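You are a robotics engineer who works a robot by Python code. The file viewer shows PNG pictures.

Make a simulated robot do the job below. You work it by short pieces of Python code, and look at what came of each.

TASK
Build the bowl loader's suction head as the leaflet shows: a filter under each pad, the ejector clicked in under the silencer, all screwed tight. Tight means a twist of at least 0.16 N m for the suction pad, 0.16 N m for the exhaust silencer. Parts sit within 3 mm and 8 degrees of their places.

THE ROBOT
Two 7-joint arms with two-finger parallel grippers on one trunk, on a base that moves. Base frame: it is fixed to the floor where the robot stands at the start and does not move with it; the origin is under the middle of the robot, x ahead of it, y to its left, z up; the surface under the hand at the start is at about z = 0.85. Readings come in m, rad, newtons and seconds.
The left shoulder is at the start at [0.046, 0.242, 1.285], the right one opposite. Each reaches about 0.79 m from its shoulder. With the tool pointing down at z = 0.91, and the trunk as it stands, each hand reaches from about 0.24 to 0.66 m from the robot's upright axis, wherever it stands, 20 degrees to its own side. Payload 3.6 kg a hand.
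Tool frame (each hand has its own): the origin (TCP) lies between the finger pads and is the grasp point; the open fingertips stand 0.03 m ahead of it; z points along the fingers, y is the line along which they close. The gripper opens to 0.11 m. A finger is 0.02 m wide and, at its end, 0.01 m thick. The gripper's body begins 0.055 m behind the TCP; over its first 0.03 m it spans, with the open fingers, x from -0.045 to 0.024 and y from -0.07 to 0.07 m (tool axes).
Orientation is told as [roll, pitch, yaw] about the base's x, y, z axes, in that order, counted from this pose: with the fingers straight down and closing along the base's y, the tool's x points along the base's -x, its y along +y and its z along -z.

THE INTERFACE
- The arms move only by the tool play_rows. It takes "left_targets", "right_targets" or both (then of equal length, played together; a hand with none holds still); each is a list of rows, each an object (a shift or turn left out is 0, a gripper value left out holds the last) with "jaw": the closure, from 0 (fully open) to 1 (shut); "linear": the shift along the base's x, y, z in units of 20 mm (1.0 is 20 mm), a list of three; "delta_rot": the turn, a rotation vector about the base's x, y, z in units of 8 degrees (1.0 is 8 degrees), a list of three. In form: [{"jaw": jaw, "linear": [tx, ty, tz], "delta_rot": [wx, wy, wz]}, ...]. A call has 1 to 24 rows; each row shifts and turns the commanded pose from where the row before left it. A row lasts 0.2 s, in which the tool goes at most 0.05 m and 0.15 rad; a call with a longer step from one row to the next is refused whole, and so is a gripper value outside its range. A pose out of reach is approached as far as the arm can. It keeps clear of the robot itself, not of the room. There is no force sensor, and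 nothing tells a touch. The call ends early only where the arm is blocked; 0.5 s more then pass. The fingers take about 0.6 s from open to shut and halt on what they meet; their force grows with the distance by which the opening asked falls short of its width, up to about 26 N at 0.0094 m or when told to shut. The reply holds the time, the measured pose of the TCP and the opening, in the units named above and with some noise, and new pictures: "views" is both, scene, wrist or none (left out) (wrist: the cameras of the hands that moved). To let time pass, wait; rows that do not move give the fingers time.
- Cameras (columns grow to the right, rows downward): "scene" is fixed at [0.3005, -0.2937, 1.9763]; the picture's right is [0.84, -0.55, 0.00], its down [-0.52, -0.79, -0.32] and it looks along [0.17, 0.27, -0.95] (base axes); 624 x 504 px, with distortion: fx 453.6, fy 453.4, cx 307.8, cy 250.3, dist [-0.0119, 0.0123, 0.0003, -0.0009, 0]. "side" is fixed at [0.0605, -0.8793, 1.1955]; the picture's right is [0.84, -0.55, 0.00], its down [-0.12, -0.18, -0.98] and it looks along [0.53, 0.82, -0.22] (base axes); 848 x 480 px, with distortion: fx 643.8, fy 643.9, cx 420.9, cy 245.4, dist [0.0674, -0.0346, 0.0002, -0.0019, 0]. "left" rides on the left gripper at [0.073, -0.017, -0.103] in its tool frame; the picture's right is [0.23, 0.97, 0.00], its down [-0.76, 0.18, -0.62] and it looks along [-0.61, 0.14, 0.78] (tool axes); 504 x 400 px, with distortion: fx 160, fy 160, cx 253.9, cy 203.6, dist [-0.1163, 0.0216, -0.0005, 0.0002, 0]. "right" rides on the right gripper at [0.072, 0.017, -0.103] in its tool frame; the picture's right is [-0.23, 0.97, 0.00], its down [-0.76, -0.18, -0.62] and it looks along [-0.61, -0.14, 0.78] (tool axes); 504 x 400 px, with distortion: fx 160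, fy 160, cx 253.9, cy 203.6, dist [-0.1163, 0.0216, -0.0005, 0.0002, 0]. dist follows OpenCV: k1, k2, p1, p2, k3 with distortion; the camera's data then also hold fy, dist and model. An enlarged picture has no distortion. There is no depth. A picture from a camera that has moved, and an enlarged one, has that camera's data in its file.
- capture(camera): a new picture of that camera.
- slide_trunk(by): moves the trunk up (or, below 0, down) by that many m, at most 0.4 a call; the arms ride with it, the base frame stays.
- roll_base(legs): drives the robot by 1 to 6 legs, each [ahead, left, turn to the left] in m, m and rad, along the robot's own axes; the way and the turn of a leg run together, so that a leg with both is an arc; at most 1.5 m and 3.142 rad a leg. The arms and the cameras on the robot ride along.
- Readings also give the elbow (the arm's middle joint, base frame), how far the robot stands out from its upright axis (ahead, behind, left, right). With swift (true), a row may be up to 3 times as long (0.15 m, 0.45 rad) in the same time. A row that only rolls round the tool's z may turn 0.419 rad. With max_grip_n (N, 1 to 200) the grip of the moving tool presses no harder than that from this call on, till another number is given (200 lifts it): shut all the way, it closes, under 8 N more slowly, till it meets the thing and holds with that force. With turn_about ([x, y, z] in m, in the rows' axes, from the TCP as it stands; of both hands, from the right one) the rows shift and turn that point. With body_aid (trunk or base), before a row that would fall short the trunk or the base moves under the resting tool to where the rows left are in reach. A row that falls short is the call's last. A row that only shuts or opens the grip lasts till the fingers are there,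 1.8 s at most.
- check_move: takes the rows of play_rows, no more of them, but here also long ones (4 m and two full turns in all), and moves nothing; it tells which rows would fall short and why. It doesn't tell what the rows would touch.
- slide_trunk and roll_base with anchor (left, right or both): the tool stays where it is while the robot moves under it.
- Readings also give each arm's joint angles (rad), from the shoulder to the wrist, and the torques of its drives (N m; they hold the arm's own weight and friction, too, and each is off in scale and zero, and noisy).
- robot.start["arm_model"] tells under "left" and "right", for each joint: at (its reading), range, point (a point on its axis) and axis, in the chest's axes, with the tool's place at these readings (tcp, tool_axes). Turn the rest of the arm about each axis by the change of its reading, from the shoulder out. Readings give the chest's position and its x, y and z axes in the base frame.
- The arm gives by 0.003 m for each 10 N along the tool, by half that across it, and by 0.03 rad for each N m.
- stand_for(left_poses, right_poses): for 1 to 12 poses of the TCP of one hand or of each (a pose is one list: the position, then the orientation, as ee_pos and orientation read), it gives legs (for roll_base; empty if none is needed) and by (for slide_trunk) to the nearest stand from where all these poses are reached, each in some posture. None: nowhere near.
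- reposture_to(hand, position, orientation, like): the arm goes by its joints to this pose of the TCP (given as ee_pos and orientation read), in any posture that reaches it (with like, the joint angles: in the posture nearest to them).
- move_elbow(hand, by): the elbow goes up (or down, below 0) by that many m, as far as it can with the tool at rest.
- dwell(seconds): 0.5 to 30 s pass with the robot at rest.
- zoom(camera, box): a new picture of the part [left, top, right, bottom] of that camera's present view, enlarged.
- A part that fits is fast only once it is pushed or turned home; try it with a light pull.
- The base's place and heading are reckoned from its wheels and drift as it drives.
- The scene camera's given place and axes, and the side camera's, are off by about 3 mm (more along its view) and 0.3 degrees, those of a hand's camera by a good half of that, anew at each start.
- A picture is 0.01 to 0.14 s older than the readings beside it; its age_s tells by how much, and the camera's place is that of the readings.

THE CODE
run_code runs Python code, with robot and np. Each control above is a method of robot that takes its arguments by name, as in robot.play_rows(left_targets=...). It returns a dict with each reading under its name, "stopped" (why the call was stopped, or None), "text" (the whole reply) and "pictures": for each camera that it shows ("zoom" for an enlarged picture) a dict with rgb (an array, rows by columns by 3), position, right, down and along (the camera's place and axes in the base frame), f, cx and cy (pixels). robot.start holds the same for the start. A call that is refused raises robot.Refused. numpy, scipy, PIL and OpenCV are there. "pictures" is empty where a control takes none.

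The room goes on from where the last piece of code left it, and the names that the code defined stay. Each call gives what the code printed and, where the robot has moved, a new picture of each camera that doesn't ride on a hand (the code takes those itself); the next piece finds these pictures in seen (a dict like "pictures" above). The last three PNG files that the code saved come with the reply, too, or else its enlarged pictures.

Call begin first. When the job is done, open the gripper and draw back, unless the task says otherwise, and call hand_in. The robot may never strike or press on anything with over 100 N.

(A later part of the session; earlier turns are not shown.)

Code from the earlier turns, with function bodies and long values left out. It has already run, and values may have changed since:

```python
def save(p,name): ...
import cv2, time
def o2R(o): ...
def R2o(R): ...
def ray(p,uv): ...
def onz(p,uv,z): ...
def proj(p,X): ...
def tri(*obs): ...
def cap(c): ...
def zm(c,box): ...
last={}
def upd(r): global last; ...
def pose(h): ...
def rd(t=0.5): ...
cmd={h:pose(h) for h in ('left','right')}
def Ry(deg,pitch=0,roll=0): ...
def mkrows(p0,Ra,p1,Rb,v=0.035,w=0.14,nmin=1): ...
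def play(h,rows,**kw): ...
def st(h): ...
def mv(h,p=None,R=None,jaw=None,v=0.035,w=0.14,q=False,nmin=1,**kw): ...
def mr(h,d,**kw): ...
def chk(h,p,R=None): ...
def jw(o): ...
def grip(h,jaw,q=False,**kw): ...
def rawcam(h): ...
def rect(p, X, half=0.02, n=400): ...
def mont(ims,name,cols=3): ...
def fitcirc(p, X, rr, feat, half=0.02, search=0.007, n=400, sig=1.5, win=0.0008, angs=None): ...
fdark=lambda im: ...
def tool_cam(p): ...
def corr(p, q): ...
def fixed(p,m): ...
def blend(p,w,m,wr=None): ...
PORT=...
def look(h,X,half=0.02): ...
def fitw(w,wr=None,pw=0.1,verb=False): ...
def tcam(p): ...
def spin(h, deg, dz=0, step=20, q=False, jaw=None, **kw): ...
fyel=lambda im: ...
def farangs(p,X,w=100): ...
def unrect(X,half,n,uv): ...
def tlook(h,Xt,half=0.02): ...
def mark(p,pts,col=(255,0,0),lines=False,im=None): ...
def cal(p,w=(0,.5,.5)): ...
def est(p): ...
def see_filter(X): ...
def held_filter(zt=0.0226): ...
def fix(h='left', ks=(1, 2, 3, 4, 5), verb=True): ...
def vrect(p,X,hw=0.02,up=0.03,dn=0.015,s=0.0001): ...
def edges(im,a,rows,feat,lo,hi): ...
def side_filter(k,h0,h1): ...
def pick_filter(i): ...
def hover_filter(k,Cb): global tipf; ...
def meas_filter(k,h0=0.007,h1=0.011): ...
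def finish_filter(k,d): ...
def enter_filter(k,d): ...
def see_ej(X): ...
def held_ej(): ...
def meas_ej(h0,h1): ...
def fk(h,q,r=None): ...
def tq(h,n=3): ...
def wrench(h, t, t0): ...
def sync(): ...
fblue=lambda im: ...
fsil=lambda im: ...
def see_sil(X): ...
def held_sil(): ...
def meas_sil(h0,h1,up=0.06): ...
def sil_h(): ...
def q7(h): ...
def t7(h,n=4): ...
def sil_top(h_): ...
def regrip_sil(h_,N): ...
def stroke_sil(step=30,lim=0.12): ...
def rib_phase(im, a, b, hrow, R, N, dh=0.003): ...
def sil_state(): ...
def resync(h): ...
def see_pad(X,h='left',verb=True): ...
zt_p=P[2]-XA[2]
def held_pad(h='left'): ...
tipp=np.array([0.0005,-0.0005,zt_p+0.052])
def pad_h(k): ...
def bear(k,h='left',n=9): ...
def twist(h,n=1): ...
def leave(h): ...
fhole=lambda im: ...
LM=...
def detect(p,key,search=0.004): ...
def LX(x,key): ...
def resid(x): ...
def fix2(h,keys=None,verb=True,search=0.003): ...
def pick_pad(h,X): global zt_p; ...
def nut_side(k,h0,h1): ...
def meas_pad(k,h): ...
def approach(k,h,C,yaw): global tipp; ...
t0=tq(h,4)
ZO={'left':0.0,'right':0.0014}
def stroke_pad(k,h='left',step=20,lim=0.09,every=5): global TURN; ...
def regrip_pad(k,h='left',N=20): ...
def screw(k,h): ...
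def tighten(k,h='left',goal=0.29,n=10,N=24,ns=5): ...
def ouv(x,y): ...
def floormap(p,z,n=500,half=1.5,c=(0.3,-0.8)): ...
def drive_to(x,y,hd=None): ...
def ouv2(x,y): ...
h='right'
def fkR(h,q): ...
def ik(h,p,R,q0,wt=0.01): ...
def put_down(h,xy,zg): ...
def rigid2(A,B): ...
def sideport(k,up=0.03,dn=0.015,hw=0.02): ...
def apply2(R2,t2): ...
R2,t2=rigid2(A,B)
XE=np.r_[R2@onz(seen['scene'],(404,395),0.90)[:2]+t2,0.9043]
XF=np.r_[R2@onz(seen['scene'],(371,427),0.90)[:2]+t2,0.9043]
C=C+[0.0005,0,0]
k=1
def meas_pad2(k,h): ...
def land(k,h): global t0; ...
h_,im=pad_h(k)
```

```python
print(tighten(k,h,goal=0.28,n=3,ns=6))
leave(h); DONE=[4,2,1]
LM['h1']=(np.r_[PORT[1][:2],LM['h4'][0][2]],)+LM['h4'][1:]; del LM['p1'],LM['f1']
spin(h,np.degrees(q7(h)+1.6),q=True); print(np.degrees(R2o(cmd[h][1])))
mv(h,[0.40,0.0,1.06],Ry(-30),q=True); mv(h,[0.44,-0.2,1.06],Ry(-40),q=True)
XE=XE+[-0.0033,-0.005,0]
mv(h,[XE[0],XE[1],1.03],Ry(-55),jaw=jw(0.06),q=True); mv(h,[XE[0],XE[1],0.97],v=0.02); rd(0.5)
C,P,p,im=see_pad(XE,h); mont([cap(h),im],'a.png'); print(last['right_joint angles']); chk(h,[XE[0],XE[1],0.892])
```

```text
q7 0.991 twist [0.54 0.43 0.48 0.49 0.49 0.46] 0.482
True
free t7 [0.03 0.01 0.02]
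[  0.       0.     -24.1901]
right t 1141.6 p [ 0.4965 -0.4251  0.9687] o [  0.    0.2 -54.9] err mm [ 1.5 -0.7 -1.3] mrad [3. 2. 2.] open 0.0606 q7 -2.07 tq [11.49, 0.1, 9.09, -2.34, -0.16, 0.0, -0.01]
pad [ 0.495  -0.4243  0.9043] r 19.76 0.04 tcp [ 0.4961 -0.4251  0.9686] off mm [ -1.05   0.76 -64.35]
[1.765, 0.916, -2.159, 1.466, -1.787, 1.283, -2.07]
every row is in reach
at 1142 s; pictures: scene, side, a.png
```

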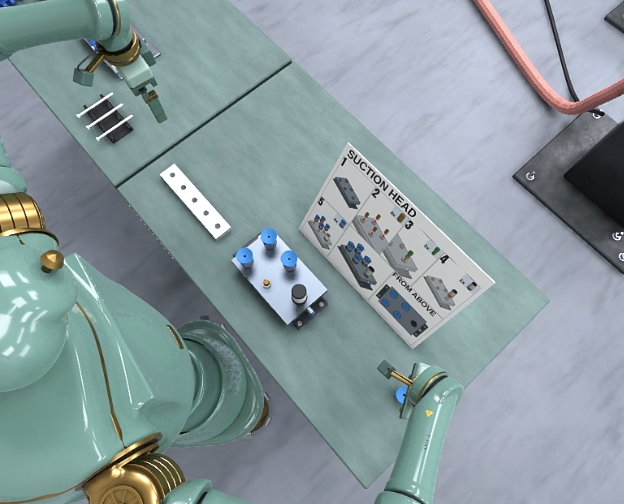

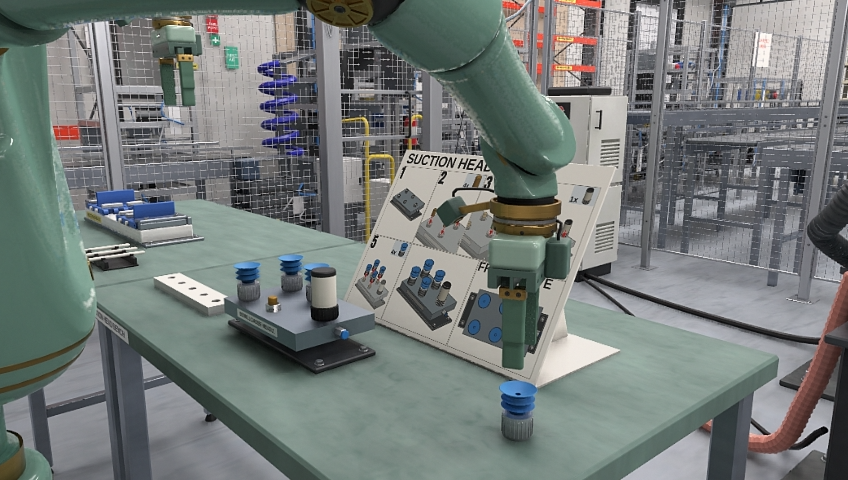

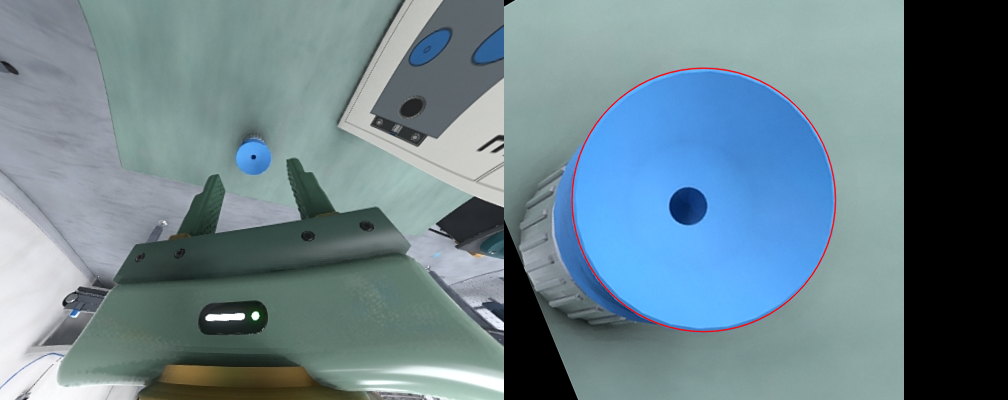

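```python
XE[:2]=C[:2]; C,Ch=pick_pad(h,XE); C=C+[0.0001,0,0]
mv(h,[0.47,-0.41,1.05],q=True); mv(h,[0.39,-0.20,1.05],Ry(-20),q=True)
k=3; tipp=np.array([C[0],C[1],zt_p+0.052]); T=PORT[k]-(Ry(6)@tipp)*[1,1,0]
mv(h,[T[0],T[1],1.05],Ry(6),q=True); mv(h,[T[0],T[1],1.015],v=0.015); rd(0.5)
P,R=est(cal(look(h,PORT[k]))); d=P+R@tipp-PORT[k]-[0,0,ZO[h]]; print(d*1000)
mr(h,[-d[0]*.7,-d[1]*.7,0.018-d[2]],v=0.008); rd(0.5); d,im=meas_pad2(k,h)
mont([im,look(h,PORT[k],0.03)],'a.png')
```

```text
pad [ 0.495  -0.4243  0.9043] r 19.78 0.04 tcp [ 0.4961 -0.4251  0.9686] off mm [ -1.06   0.77 -64.35]
pad [ 0.4948 -0.4241  0.9043] r 19.94 0.04 tcp [ 0.4946 -0.4234  0.9493] off mm [  0.23  -0.75 -45.03]
pad [ 0.4946 -0.4236  0.9043] r 19.7 0.04 tcp [ 0.4947 -0.4246  0.8932] off mm [-0.14  0.99 11.13]
pad [ 0.4946 -0.4237  0.9043] r 19.67 0.03 tcp [ 0.4948 -0.4247  0.8933] off mm [-0.16  1.   11.03]
pad [ 0.4952 -0.4248  0.9043] r 20.01 0.04 tcp [ 0.4951 -0.4232  0.8942] off mm [ 0.17 -1.53 10.09]
pad [ 0.4952 -0.4248  0.9043] r 19.99 0.04 tcp [ 0.495  -0.4233  0.8942] off mm [ 0.19 -1.43 10.09]
right t 1150.8 p [ 0.4973 -0.4249  0.8935] o [ -0.    0.2 -54.7] err mm [ 2.7 -0.5  0.4] mrad [3. 2. 5.] open 0.0371 q7 -2.053 tq [10.98, 1.86, 7.06, -2.38, 0.0, 0.04, 0.03]
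held rim [  0.1699  -0.3974 -10.0909] 19.79 hole [ 1.1716 -0.2195 -4.5909] 2.99
held rim [  0.0842  -0.4038 -10.0909] 19.76 hole [ 1.1383 -0.2182 -4.5909] 3.0
right t 1158.9 p [ 0.3846 -0.0326  1.0138] o [0.  0.1 6.1] err mm [ 1.1 -1.7 -1.2] mrad [-0.  2.  2.] open 0.0371 q7 -2.046 tq [11.21, 2.28, 8.92, -2.2, -0.14, 0.02, 0.06]
[ 0.6946 -1.2191 55.5672]
right t 1160.8 p [ 0.3841 -0.0318  0.9779] o [0.  0.1 6.1] err mm [ 1.1 -1.8  0.5] mrad [-0.  2.  2.] open 0.0371 q7 -2.016 tq [10.7, 0.9, 8.79, -2.13, -0.04, -0.06, -0.01]
fix ['h1'] shift [-0.24  0.7   0.14  0.34  0.09  0.21] rms 0.01 P [ 0.3835 -0.0302  0.9775]
tip-port [-0.07  0.63 20.34] expected side offset -0.3
side -1.4 z 19.9 combined [-1.31  0.5 ]
at 1161 s; pictures: scene, side, a.png
```

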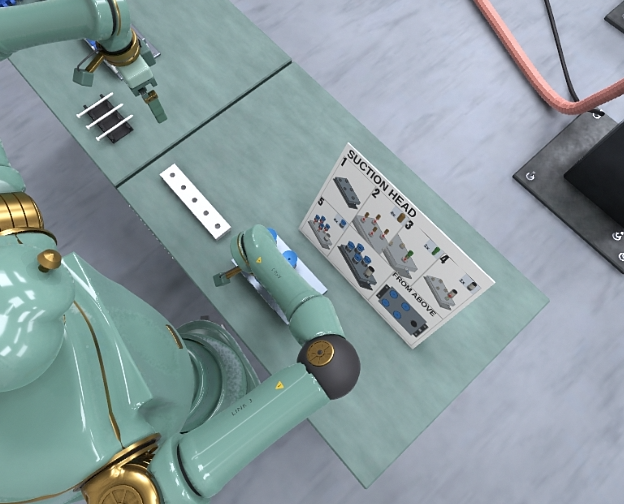

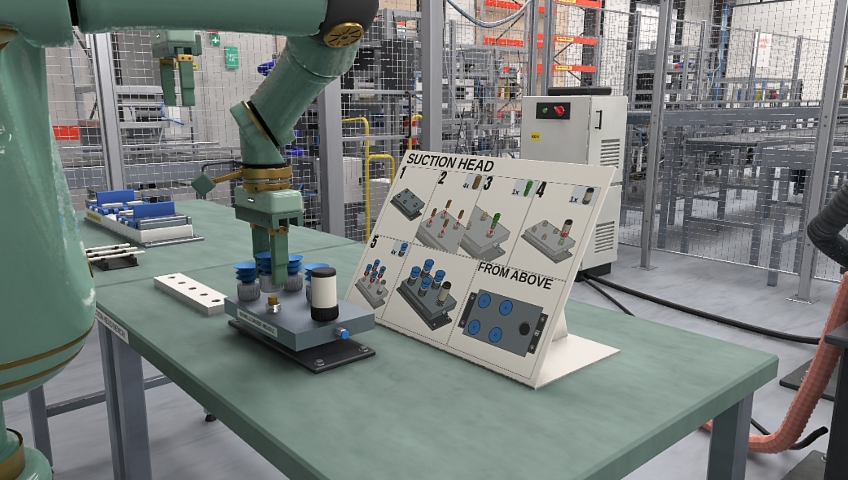

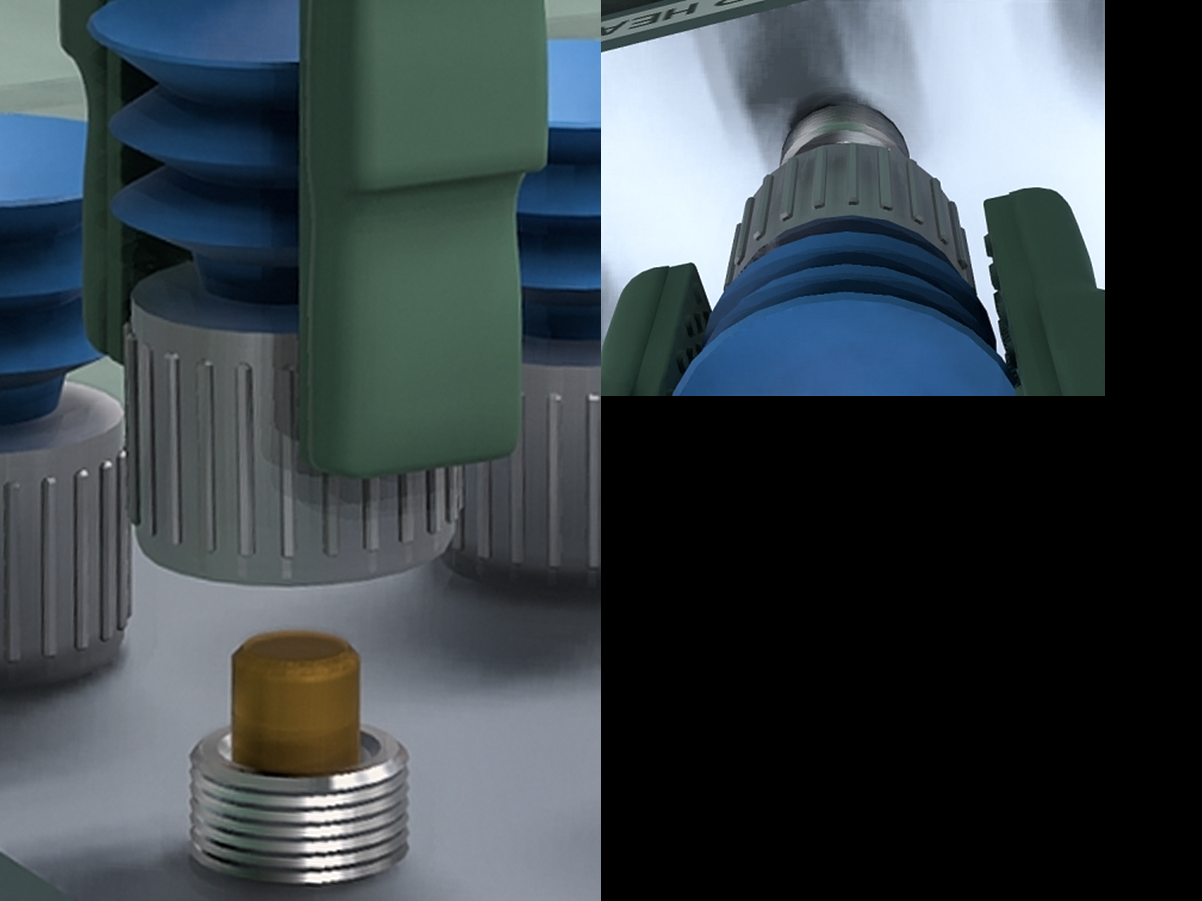

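```python
mr(h,[0.0004,-0.0003,0.003-0.020],v=0.0025,q=True); t0=tq(h,4); d=meas_pad(k,h)
mont([sideport(k,up=0.06,hw=0.03)[0],look(h,PORT[k],0.03)],'a.png')
```

```text
fix ['h1'] shift [-0.08 -0.56 -0.33 -0.32  0.13 -0.1 ] rms 0.01 P [ 0.384  -0.0305  0.9608]
tip-port [0.44 0.34 3.65] expected side offset 0.29
at 1165 s; pictures: scene, side, a.png
```

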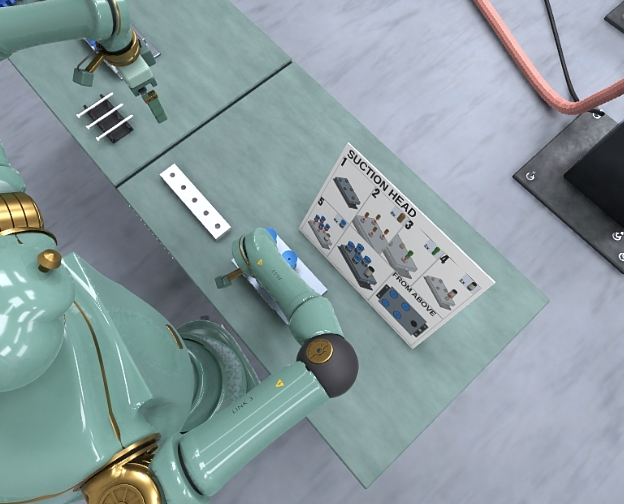

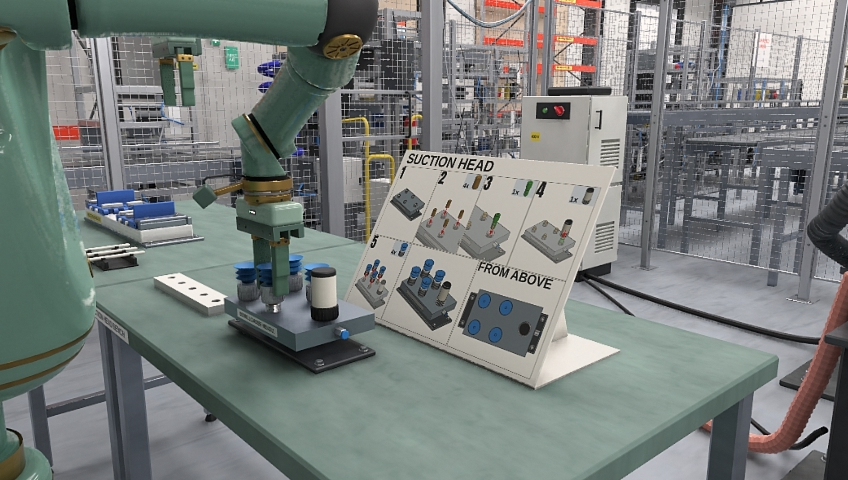

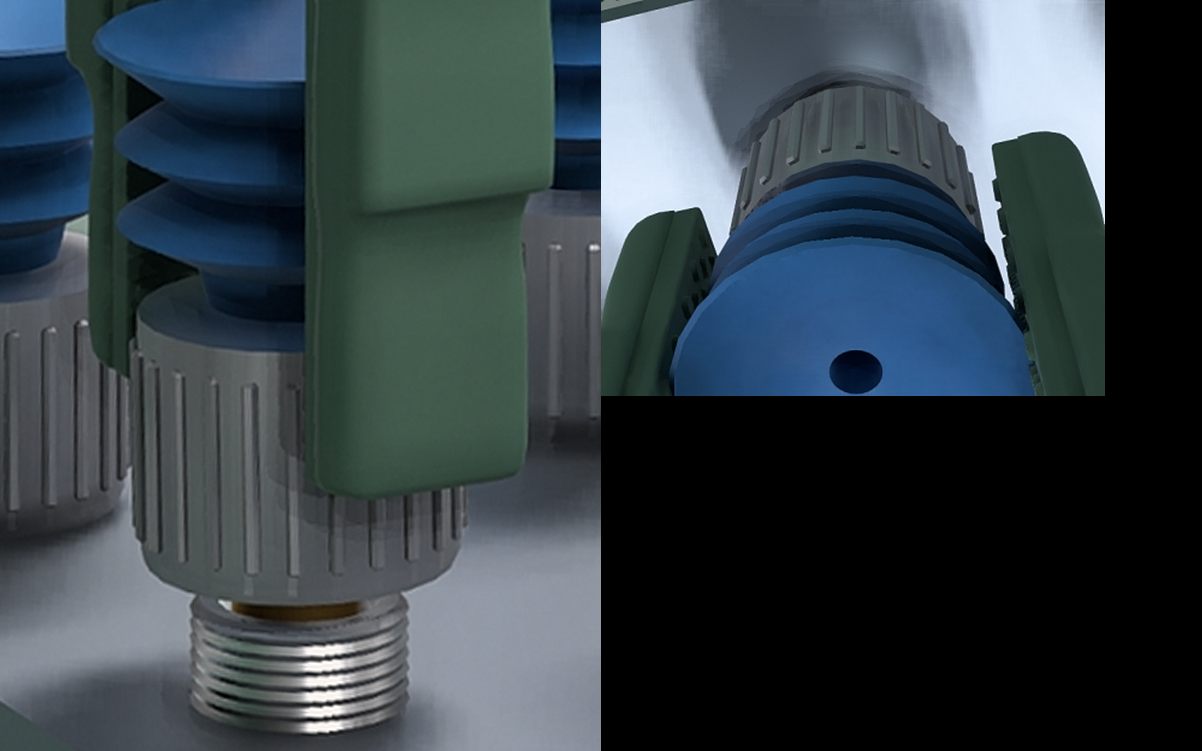

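```python
ims=bear(k,h); held_pad(h); mont(ims[-2:],'a.png')
```

```text
cmd z 0.9589 p [ 0.3846 -0.0298  0.9601] W [-0.47  0.38 -0.16 -0.09 -0.04  0.05] h [2.25, None]
cmd z 0.9574 p [ 0.3855 -0.0295  0.9583] W [ 0.81  0.6   1.   -0.09  0.14 -0.01] h [1.85, None]
cmd z 0.9559 p [ 0.3864 -0.0305  0.9577] W [-0.35  0.1   0.03  0.02 -0.04  0.03] h [0.25, None]
cmd z 0.9544 p [ 0.3839 -0.03    0.9554] W [ 0.52  0.38 -0.59 -0.03  0.   -0.04] h [-1.35, None]
cmd z 0.9529 p [ 0.3855 -0.03    0.955 ] W [-0.28  1.39 -0.35 -0.12 -0.05  0.03] h [-3.15, None]
cmd z 0.9514 p [ 0.3854 -0.0305  0.9521] W [ 0.58  1.6   1.41 -0.21 -0.1   0.01] h [-4.95, None]
cmd z 0.9499 p [ 0.3854 -0.0305  0.9521] W [ 0.59  0.4  -0.04  0.03 -0.12  0.01] h [-4.95, None]
cmd z 0.9484 p [ 0.3854 -0.0305  0.9521] W [ 1.75  0.89 -6.7   0.05 -0.01  0.01] h [-4.95, None]
held rim [  0.8257  -0.1478 -10.0909] 19.85 hole [ 1.4747 -0.1332 -4.5909] 2.96
at 1178 s; pictures: scene, side, a.png
```

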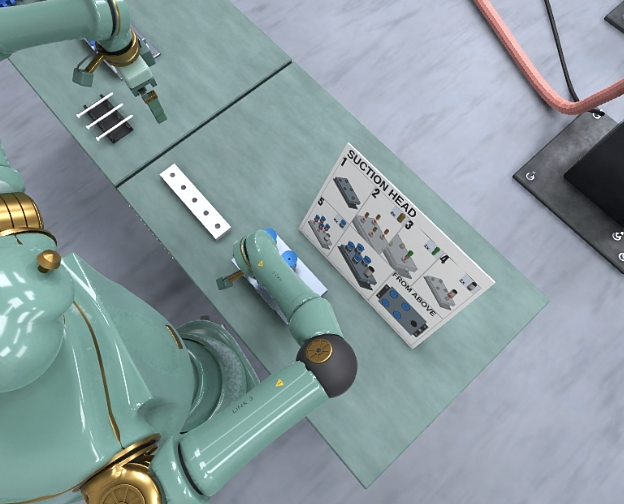

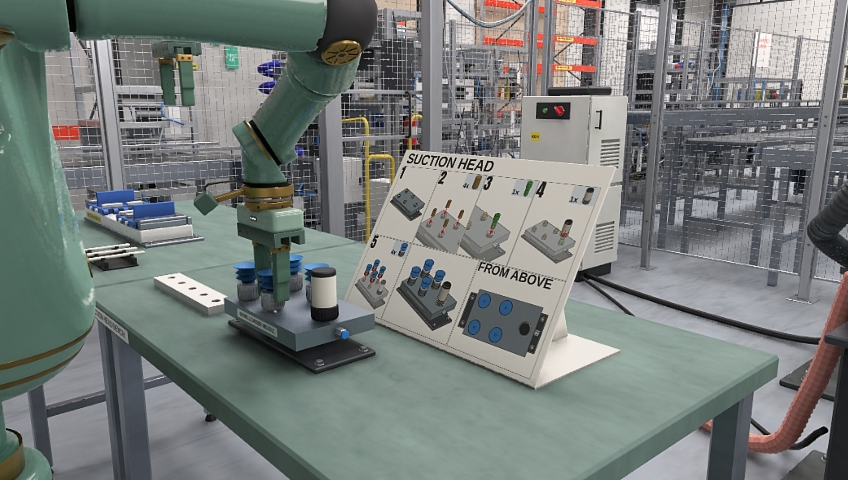

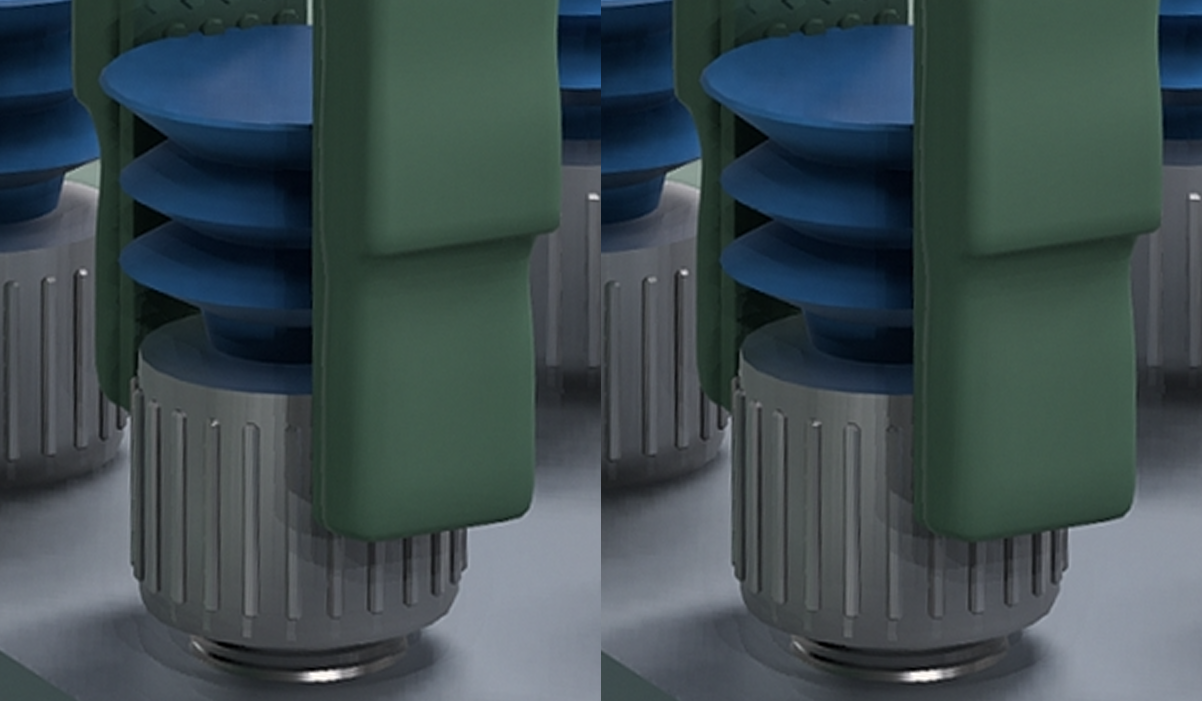

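```python
mr(h,[0,0,0.0005],q=True); TURN=0
for i in range(3):
    spin(h,-20,dz=-0.0015*20/360,step=10,q=True); TURN+=20; print(twist(h,3),pad_h(k)[0])
regrip_pad(k,h)
print(screw(k,h)); h_,im=pad_h(k); print(h_); save({'rgb':im},'a.png')
```

```text
[ 0.04  0.11 -0.01  0.2 ] [-5.0, -5.0]
[ 0.   -0.02  0.12 -0.06] [-5.15, -5.1]
[ 0.03  0.14  0.01 -0.19] [None, -5.2]
regrip off [-1.27 -1.68 12.54]
regrip off [-0.55 -0.25 12.92]
open 0.037 h [-5.8, None]
q7 -0.956 twist [-0.11, 0.03, -0.05, -0.02, -0.06] h [None, -5.6]
q7 0.653 twist [0.04, 0.05, -0.04, 0.03, 0.02] h [-6.2, None]
q7 2.246 twist [0.04, 0.01, 0.08, 0.02, 0.04] h [None, -6.4]
turned 320 total 380
regrip off [-1.14 -0.05 10.93]
regrip off [-0.58  0.71 10.94]
regrip off [ 0.51  0.   10.96]
open 0.0374 h [-6.75, None]
q7 -0.579 twist [-0.04, -0.02, -0.07, -0.07, -0.05] h [None, -6.95]
q7 1.033 twist [-0.03, -0.02, 0.01, -0.01, -0.05] h [-7.45, None]
q7 2.566 twist [0.01, 0.02, -0.01, 0.05, 0.01] h [15.7, -7.85]
turned 300 total 680
regrip off [0.18 0.4  8.86]
open 0.0371 h [-7.95, None]
q7 -0.602 twist [-0.06, 0.04, 0.04, 0.03, 0.07] h [None, -8.2]
q7 1.007 twist [-0.04, 0.04, 0.02, 0.04, 0.04] h [-8.7, None]
q7 2.541 twist [0.07, 0.05, 0.02, 0.01, -0.0] h [None, -9.3]
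turned 300 total 980
regrip off [ 0.02 -0.21  9.17]
open 0.0368 h [-9.3, None]
twist up [0.13 0.13 0.16 0.16 0.17 0.15] q7 -0.942
turned 80 total 1060
True
[None, -9.3]
at 1299 s; pictures: scene, side, a.png
```

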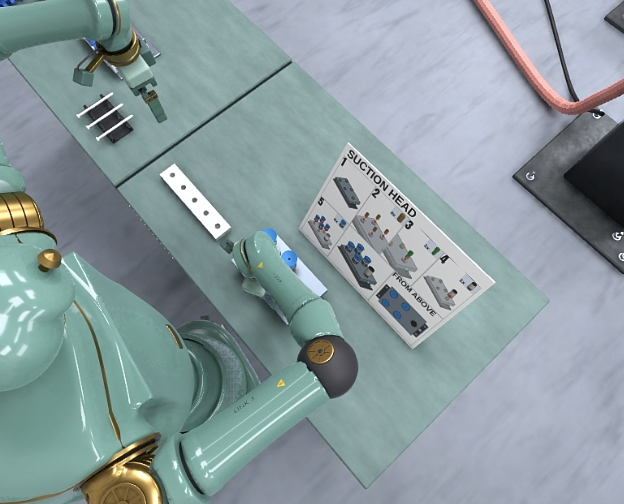

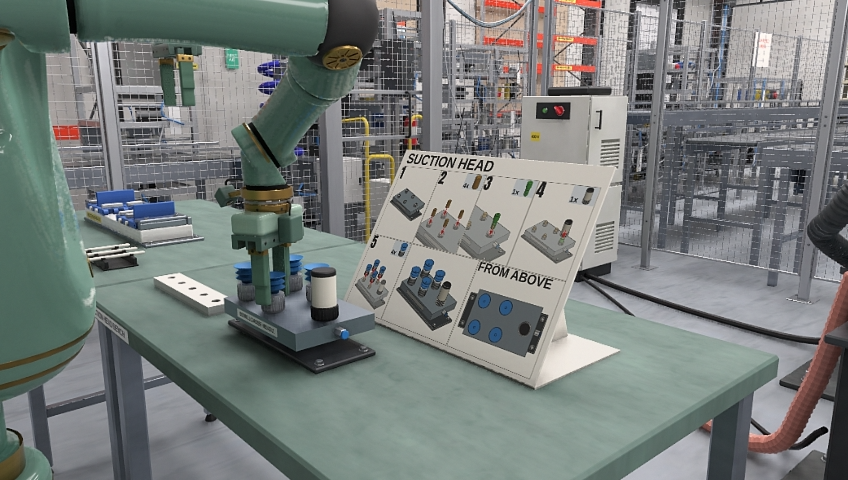

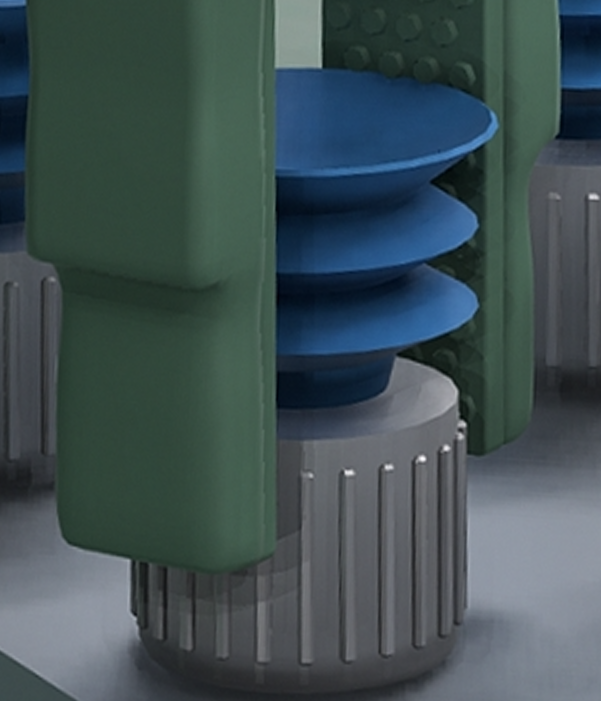

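```python
print(tighten(k,h,goal=0.29,n=9,ns=6))
leave(h)
spin(h,np.degrees(q7(h)+1.6),q=True) if abs(q7(h)+1.6)>0.05 else None
mv(h,[0.44,-0.03,1.07],Ry(-15),jaw=0.0,q=True); rd(0.5)
top=cal(look(h,np.r_[np.mean([PORT[j][:2] for j in PORT],0),0.93],0.10))
for j in (1,2,3,4):
    X=np.r_[PORT[j][:2],LM['h4'][0][2]+ZO[h]]; p=cal(look(h,X,0.022)); C,r,res,im=fitcirc(p,X,(0.0026,0.0033),fhole,half=0.01,search=0.004,win=0.0004); print(j,'axis off mm',np.round((C-X)[:2]*1000,2),round(r*1000,2))
mv(h,[0.42,-0.22,1.2],Ry(-30)); rd(1.0)
save({'rgb':np.ascontiguousarray(top['rgb'][::-1,::-1])},'a.png')
save(zm('side',[205,245,385,380]),'b.png')
print([pad_h(j)[0] for j in (1,2,3,4)], sil_state()[:2])
```

```text
q7 -0.895 twist [0.12 0.19 0.19 0.14 0.18 0.2 ] 0.17
q7 -0.846 twist [0.25 0.24 0.18 0.26 0.12 0.16] 0.202
q7 -0.798 twist [0.32 0.25 0.22 0.24 0.24 0.22] 0.248
q7 -0.749 twist [0.32 0.29 0.24 0.29 0.33 0.25] 0.287
q7 -0.698 twist [0.25 0.36 0.32 0.33 0.28 0.15] 0.282
q7 -0.653 twist [0.27 0.32 0.3  0.3  0.25 0.34] 0.297
True
free t7 [ 0.04  0.05 -0.04]
1 axis off mm [-0.67  0.06] 2.97
2 axis off mm [-0.67  0.12] 2.97
3 axis off mm [-0.72 -0.07] 2.96
4 axis off mm [-0.67 -0.02] 2.94
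right t 1331.2 p [ 0.4211 -0.219   1.2009] o [  0.1  -0.1 -29.6] err mm [1.1 1.  0.9] mrad [-0. -2.  8.] open 0.1099 q7 -2.053 tq [9.67, -0.89, 8.39, -4.48, -0.03, 0.19, -0.08]
[[-9.5, -28.4], [None, -9.4], [-9.45, -9.4], [-9.4, 9.55]] (np.float64(4.2), np.float64(-4.3))
at 1332 s; pictures: scene, side, a.png, b.png
```

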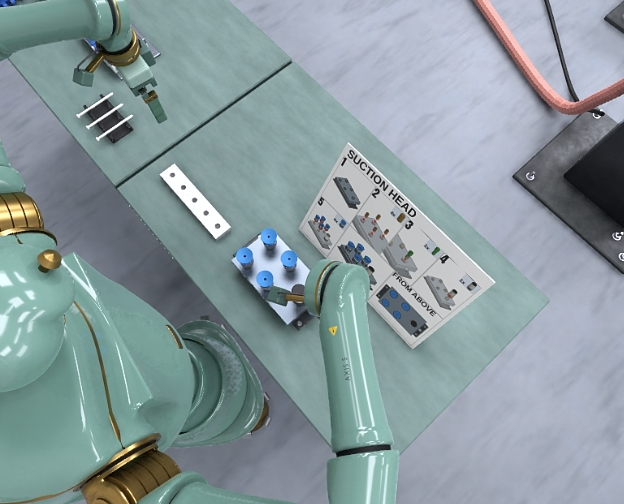

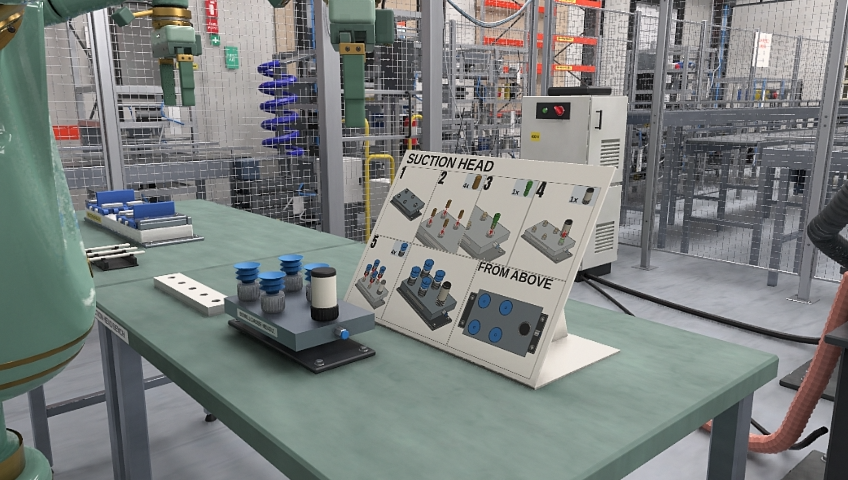

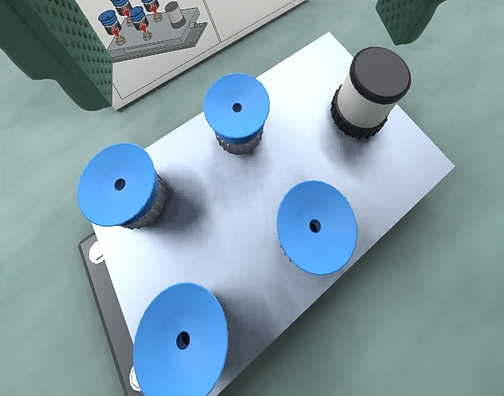

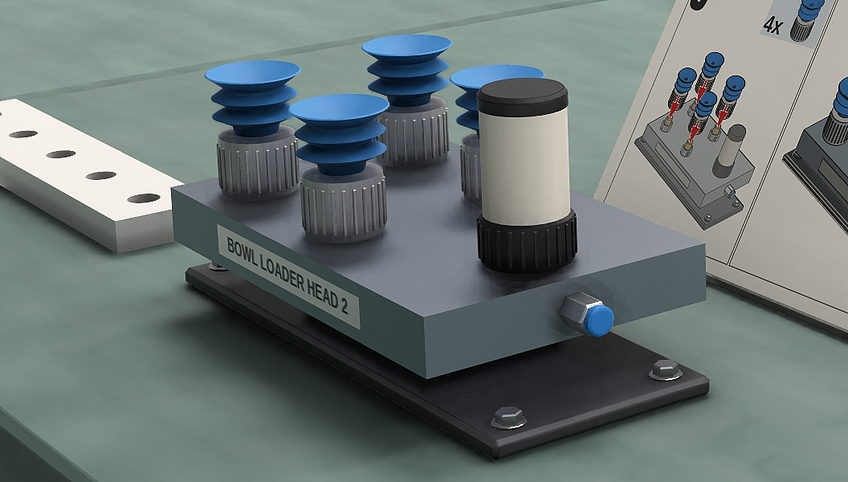

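Request:
hand_in()

```text
Handed in.
```

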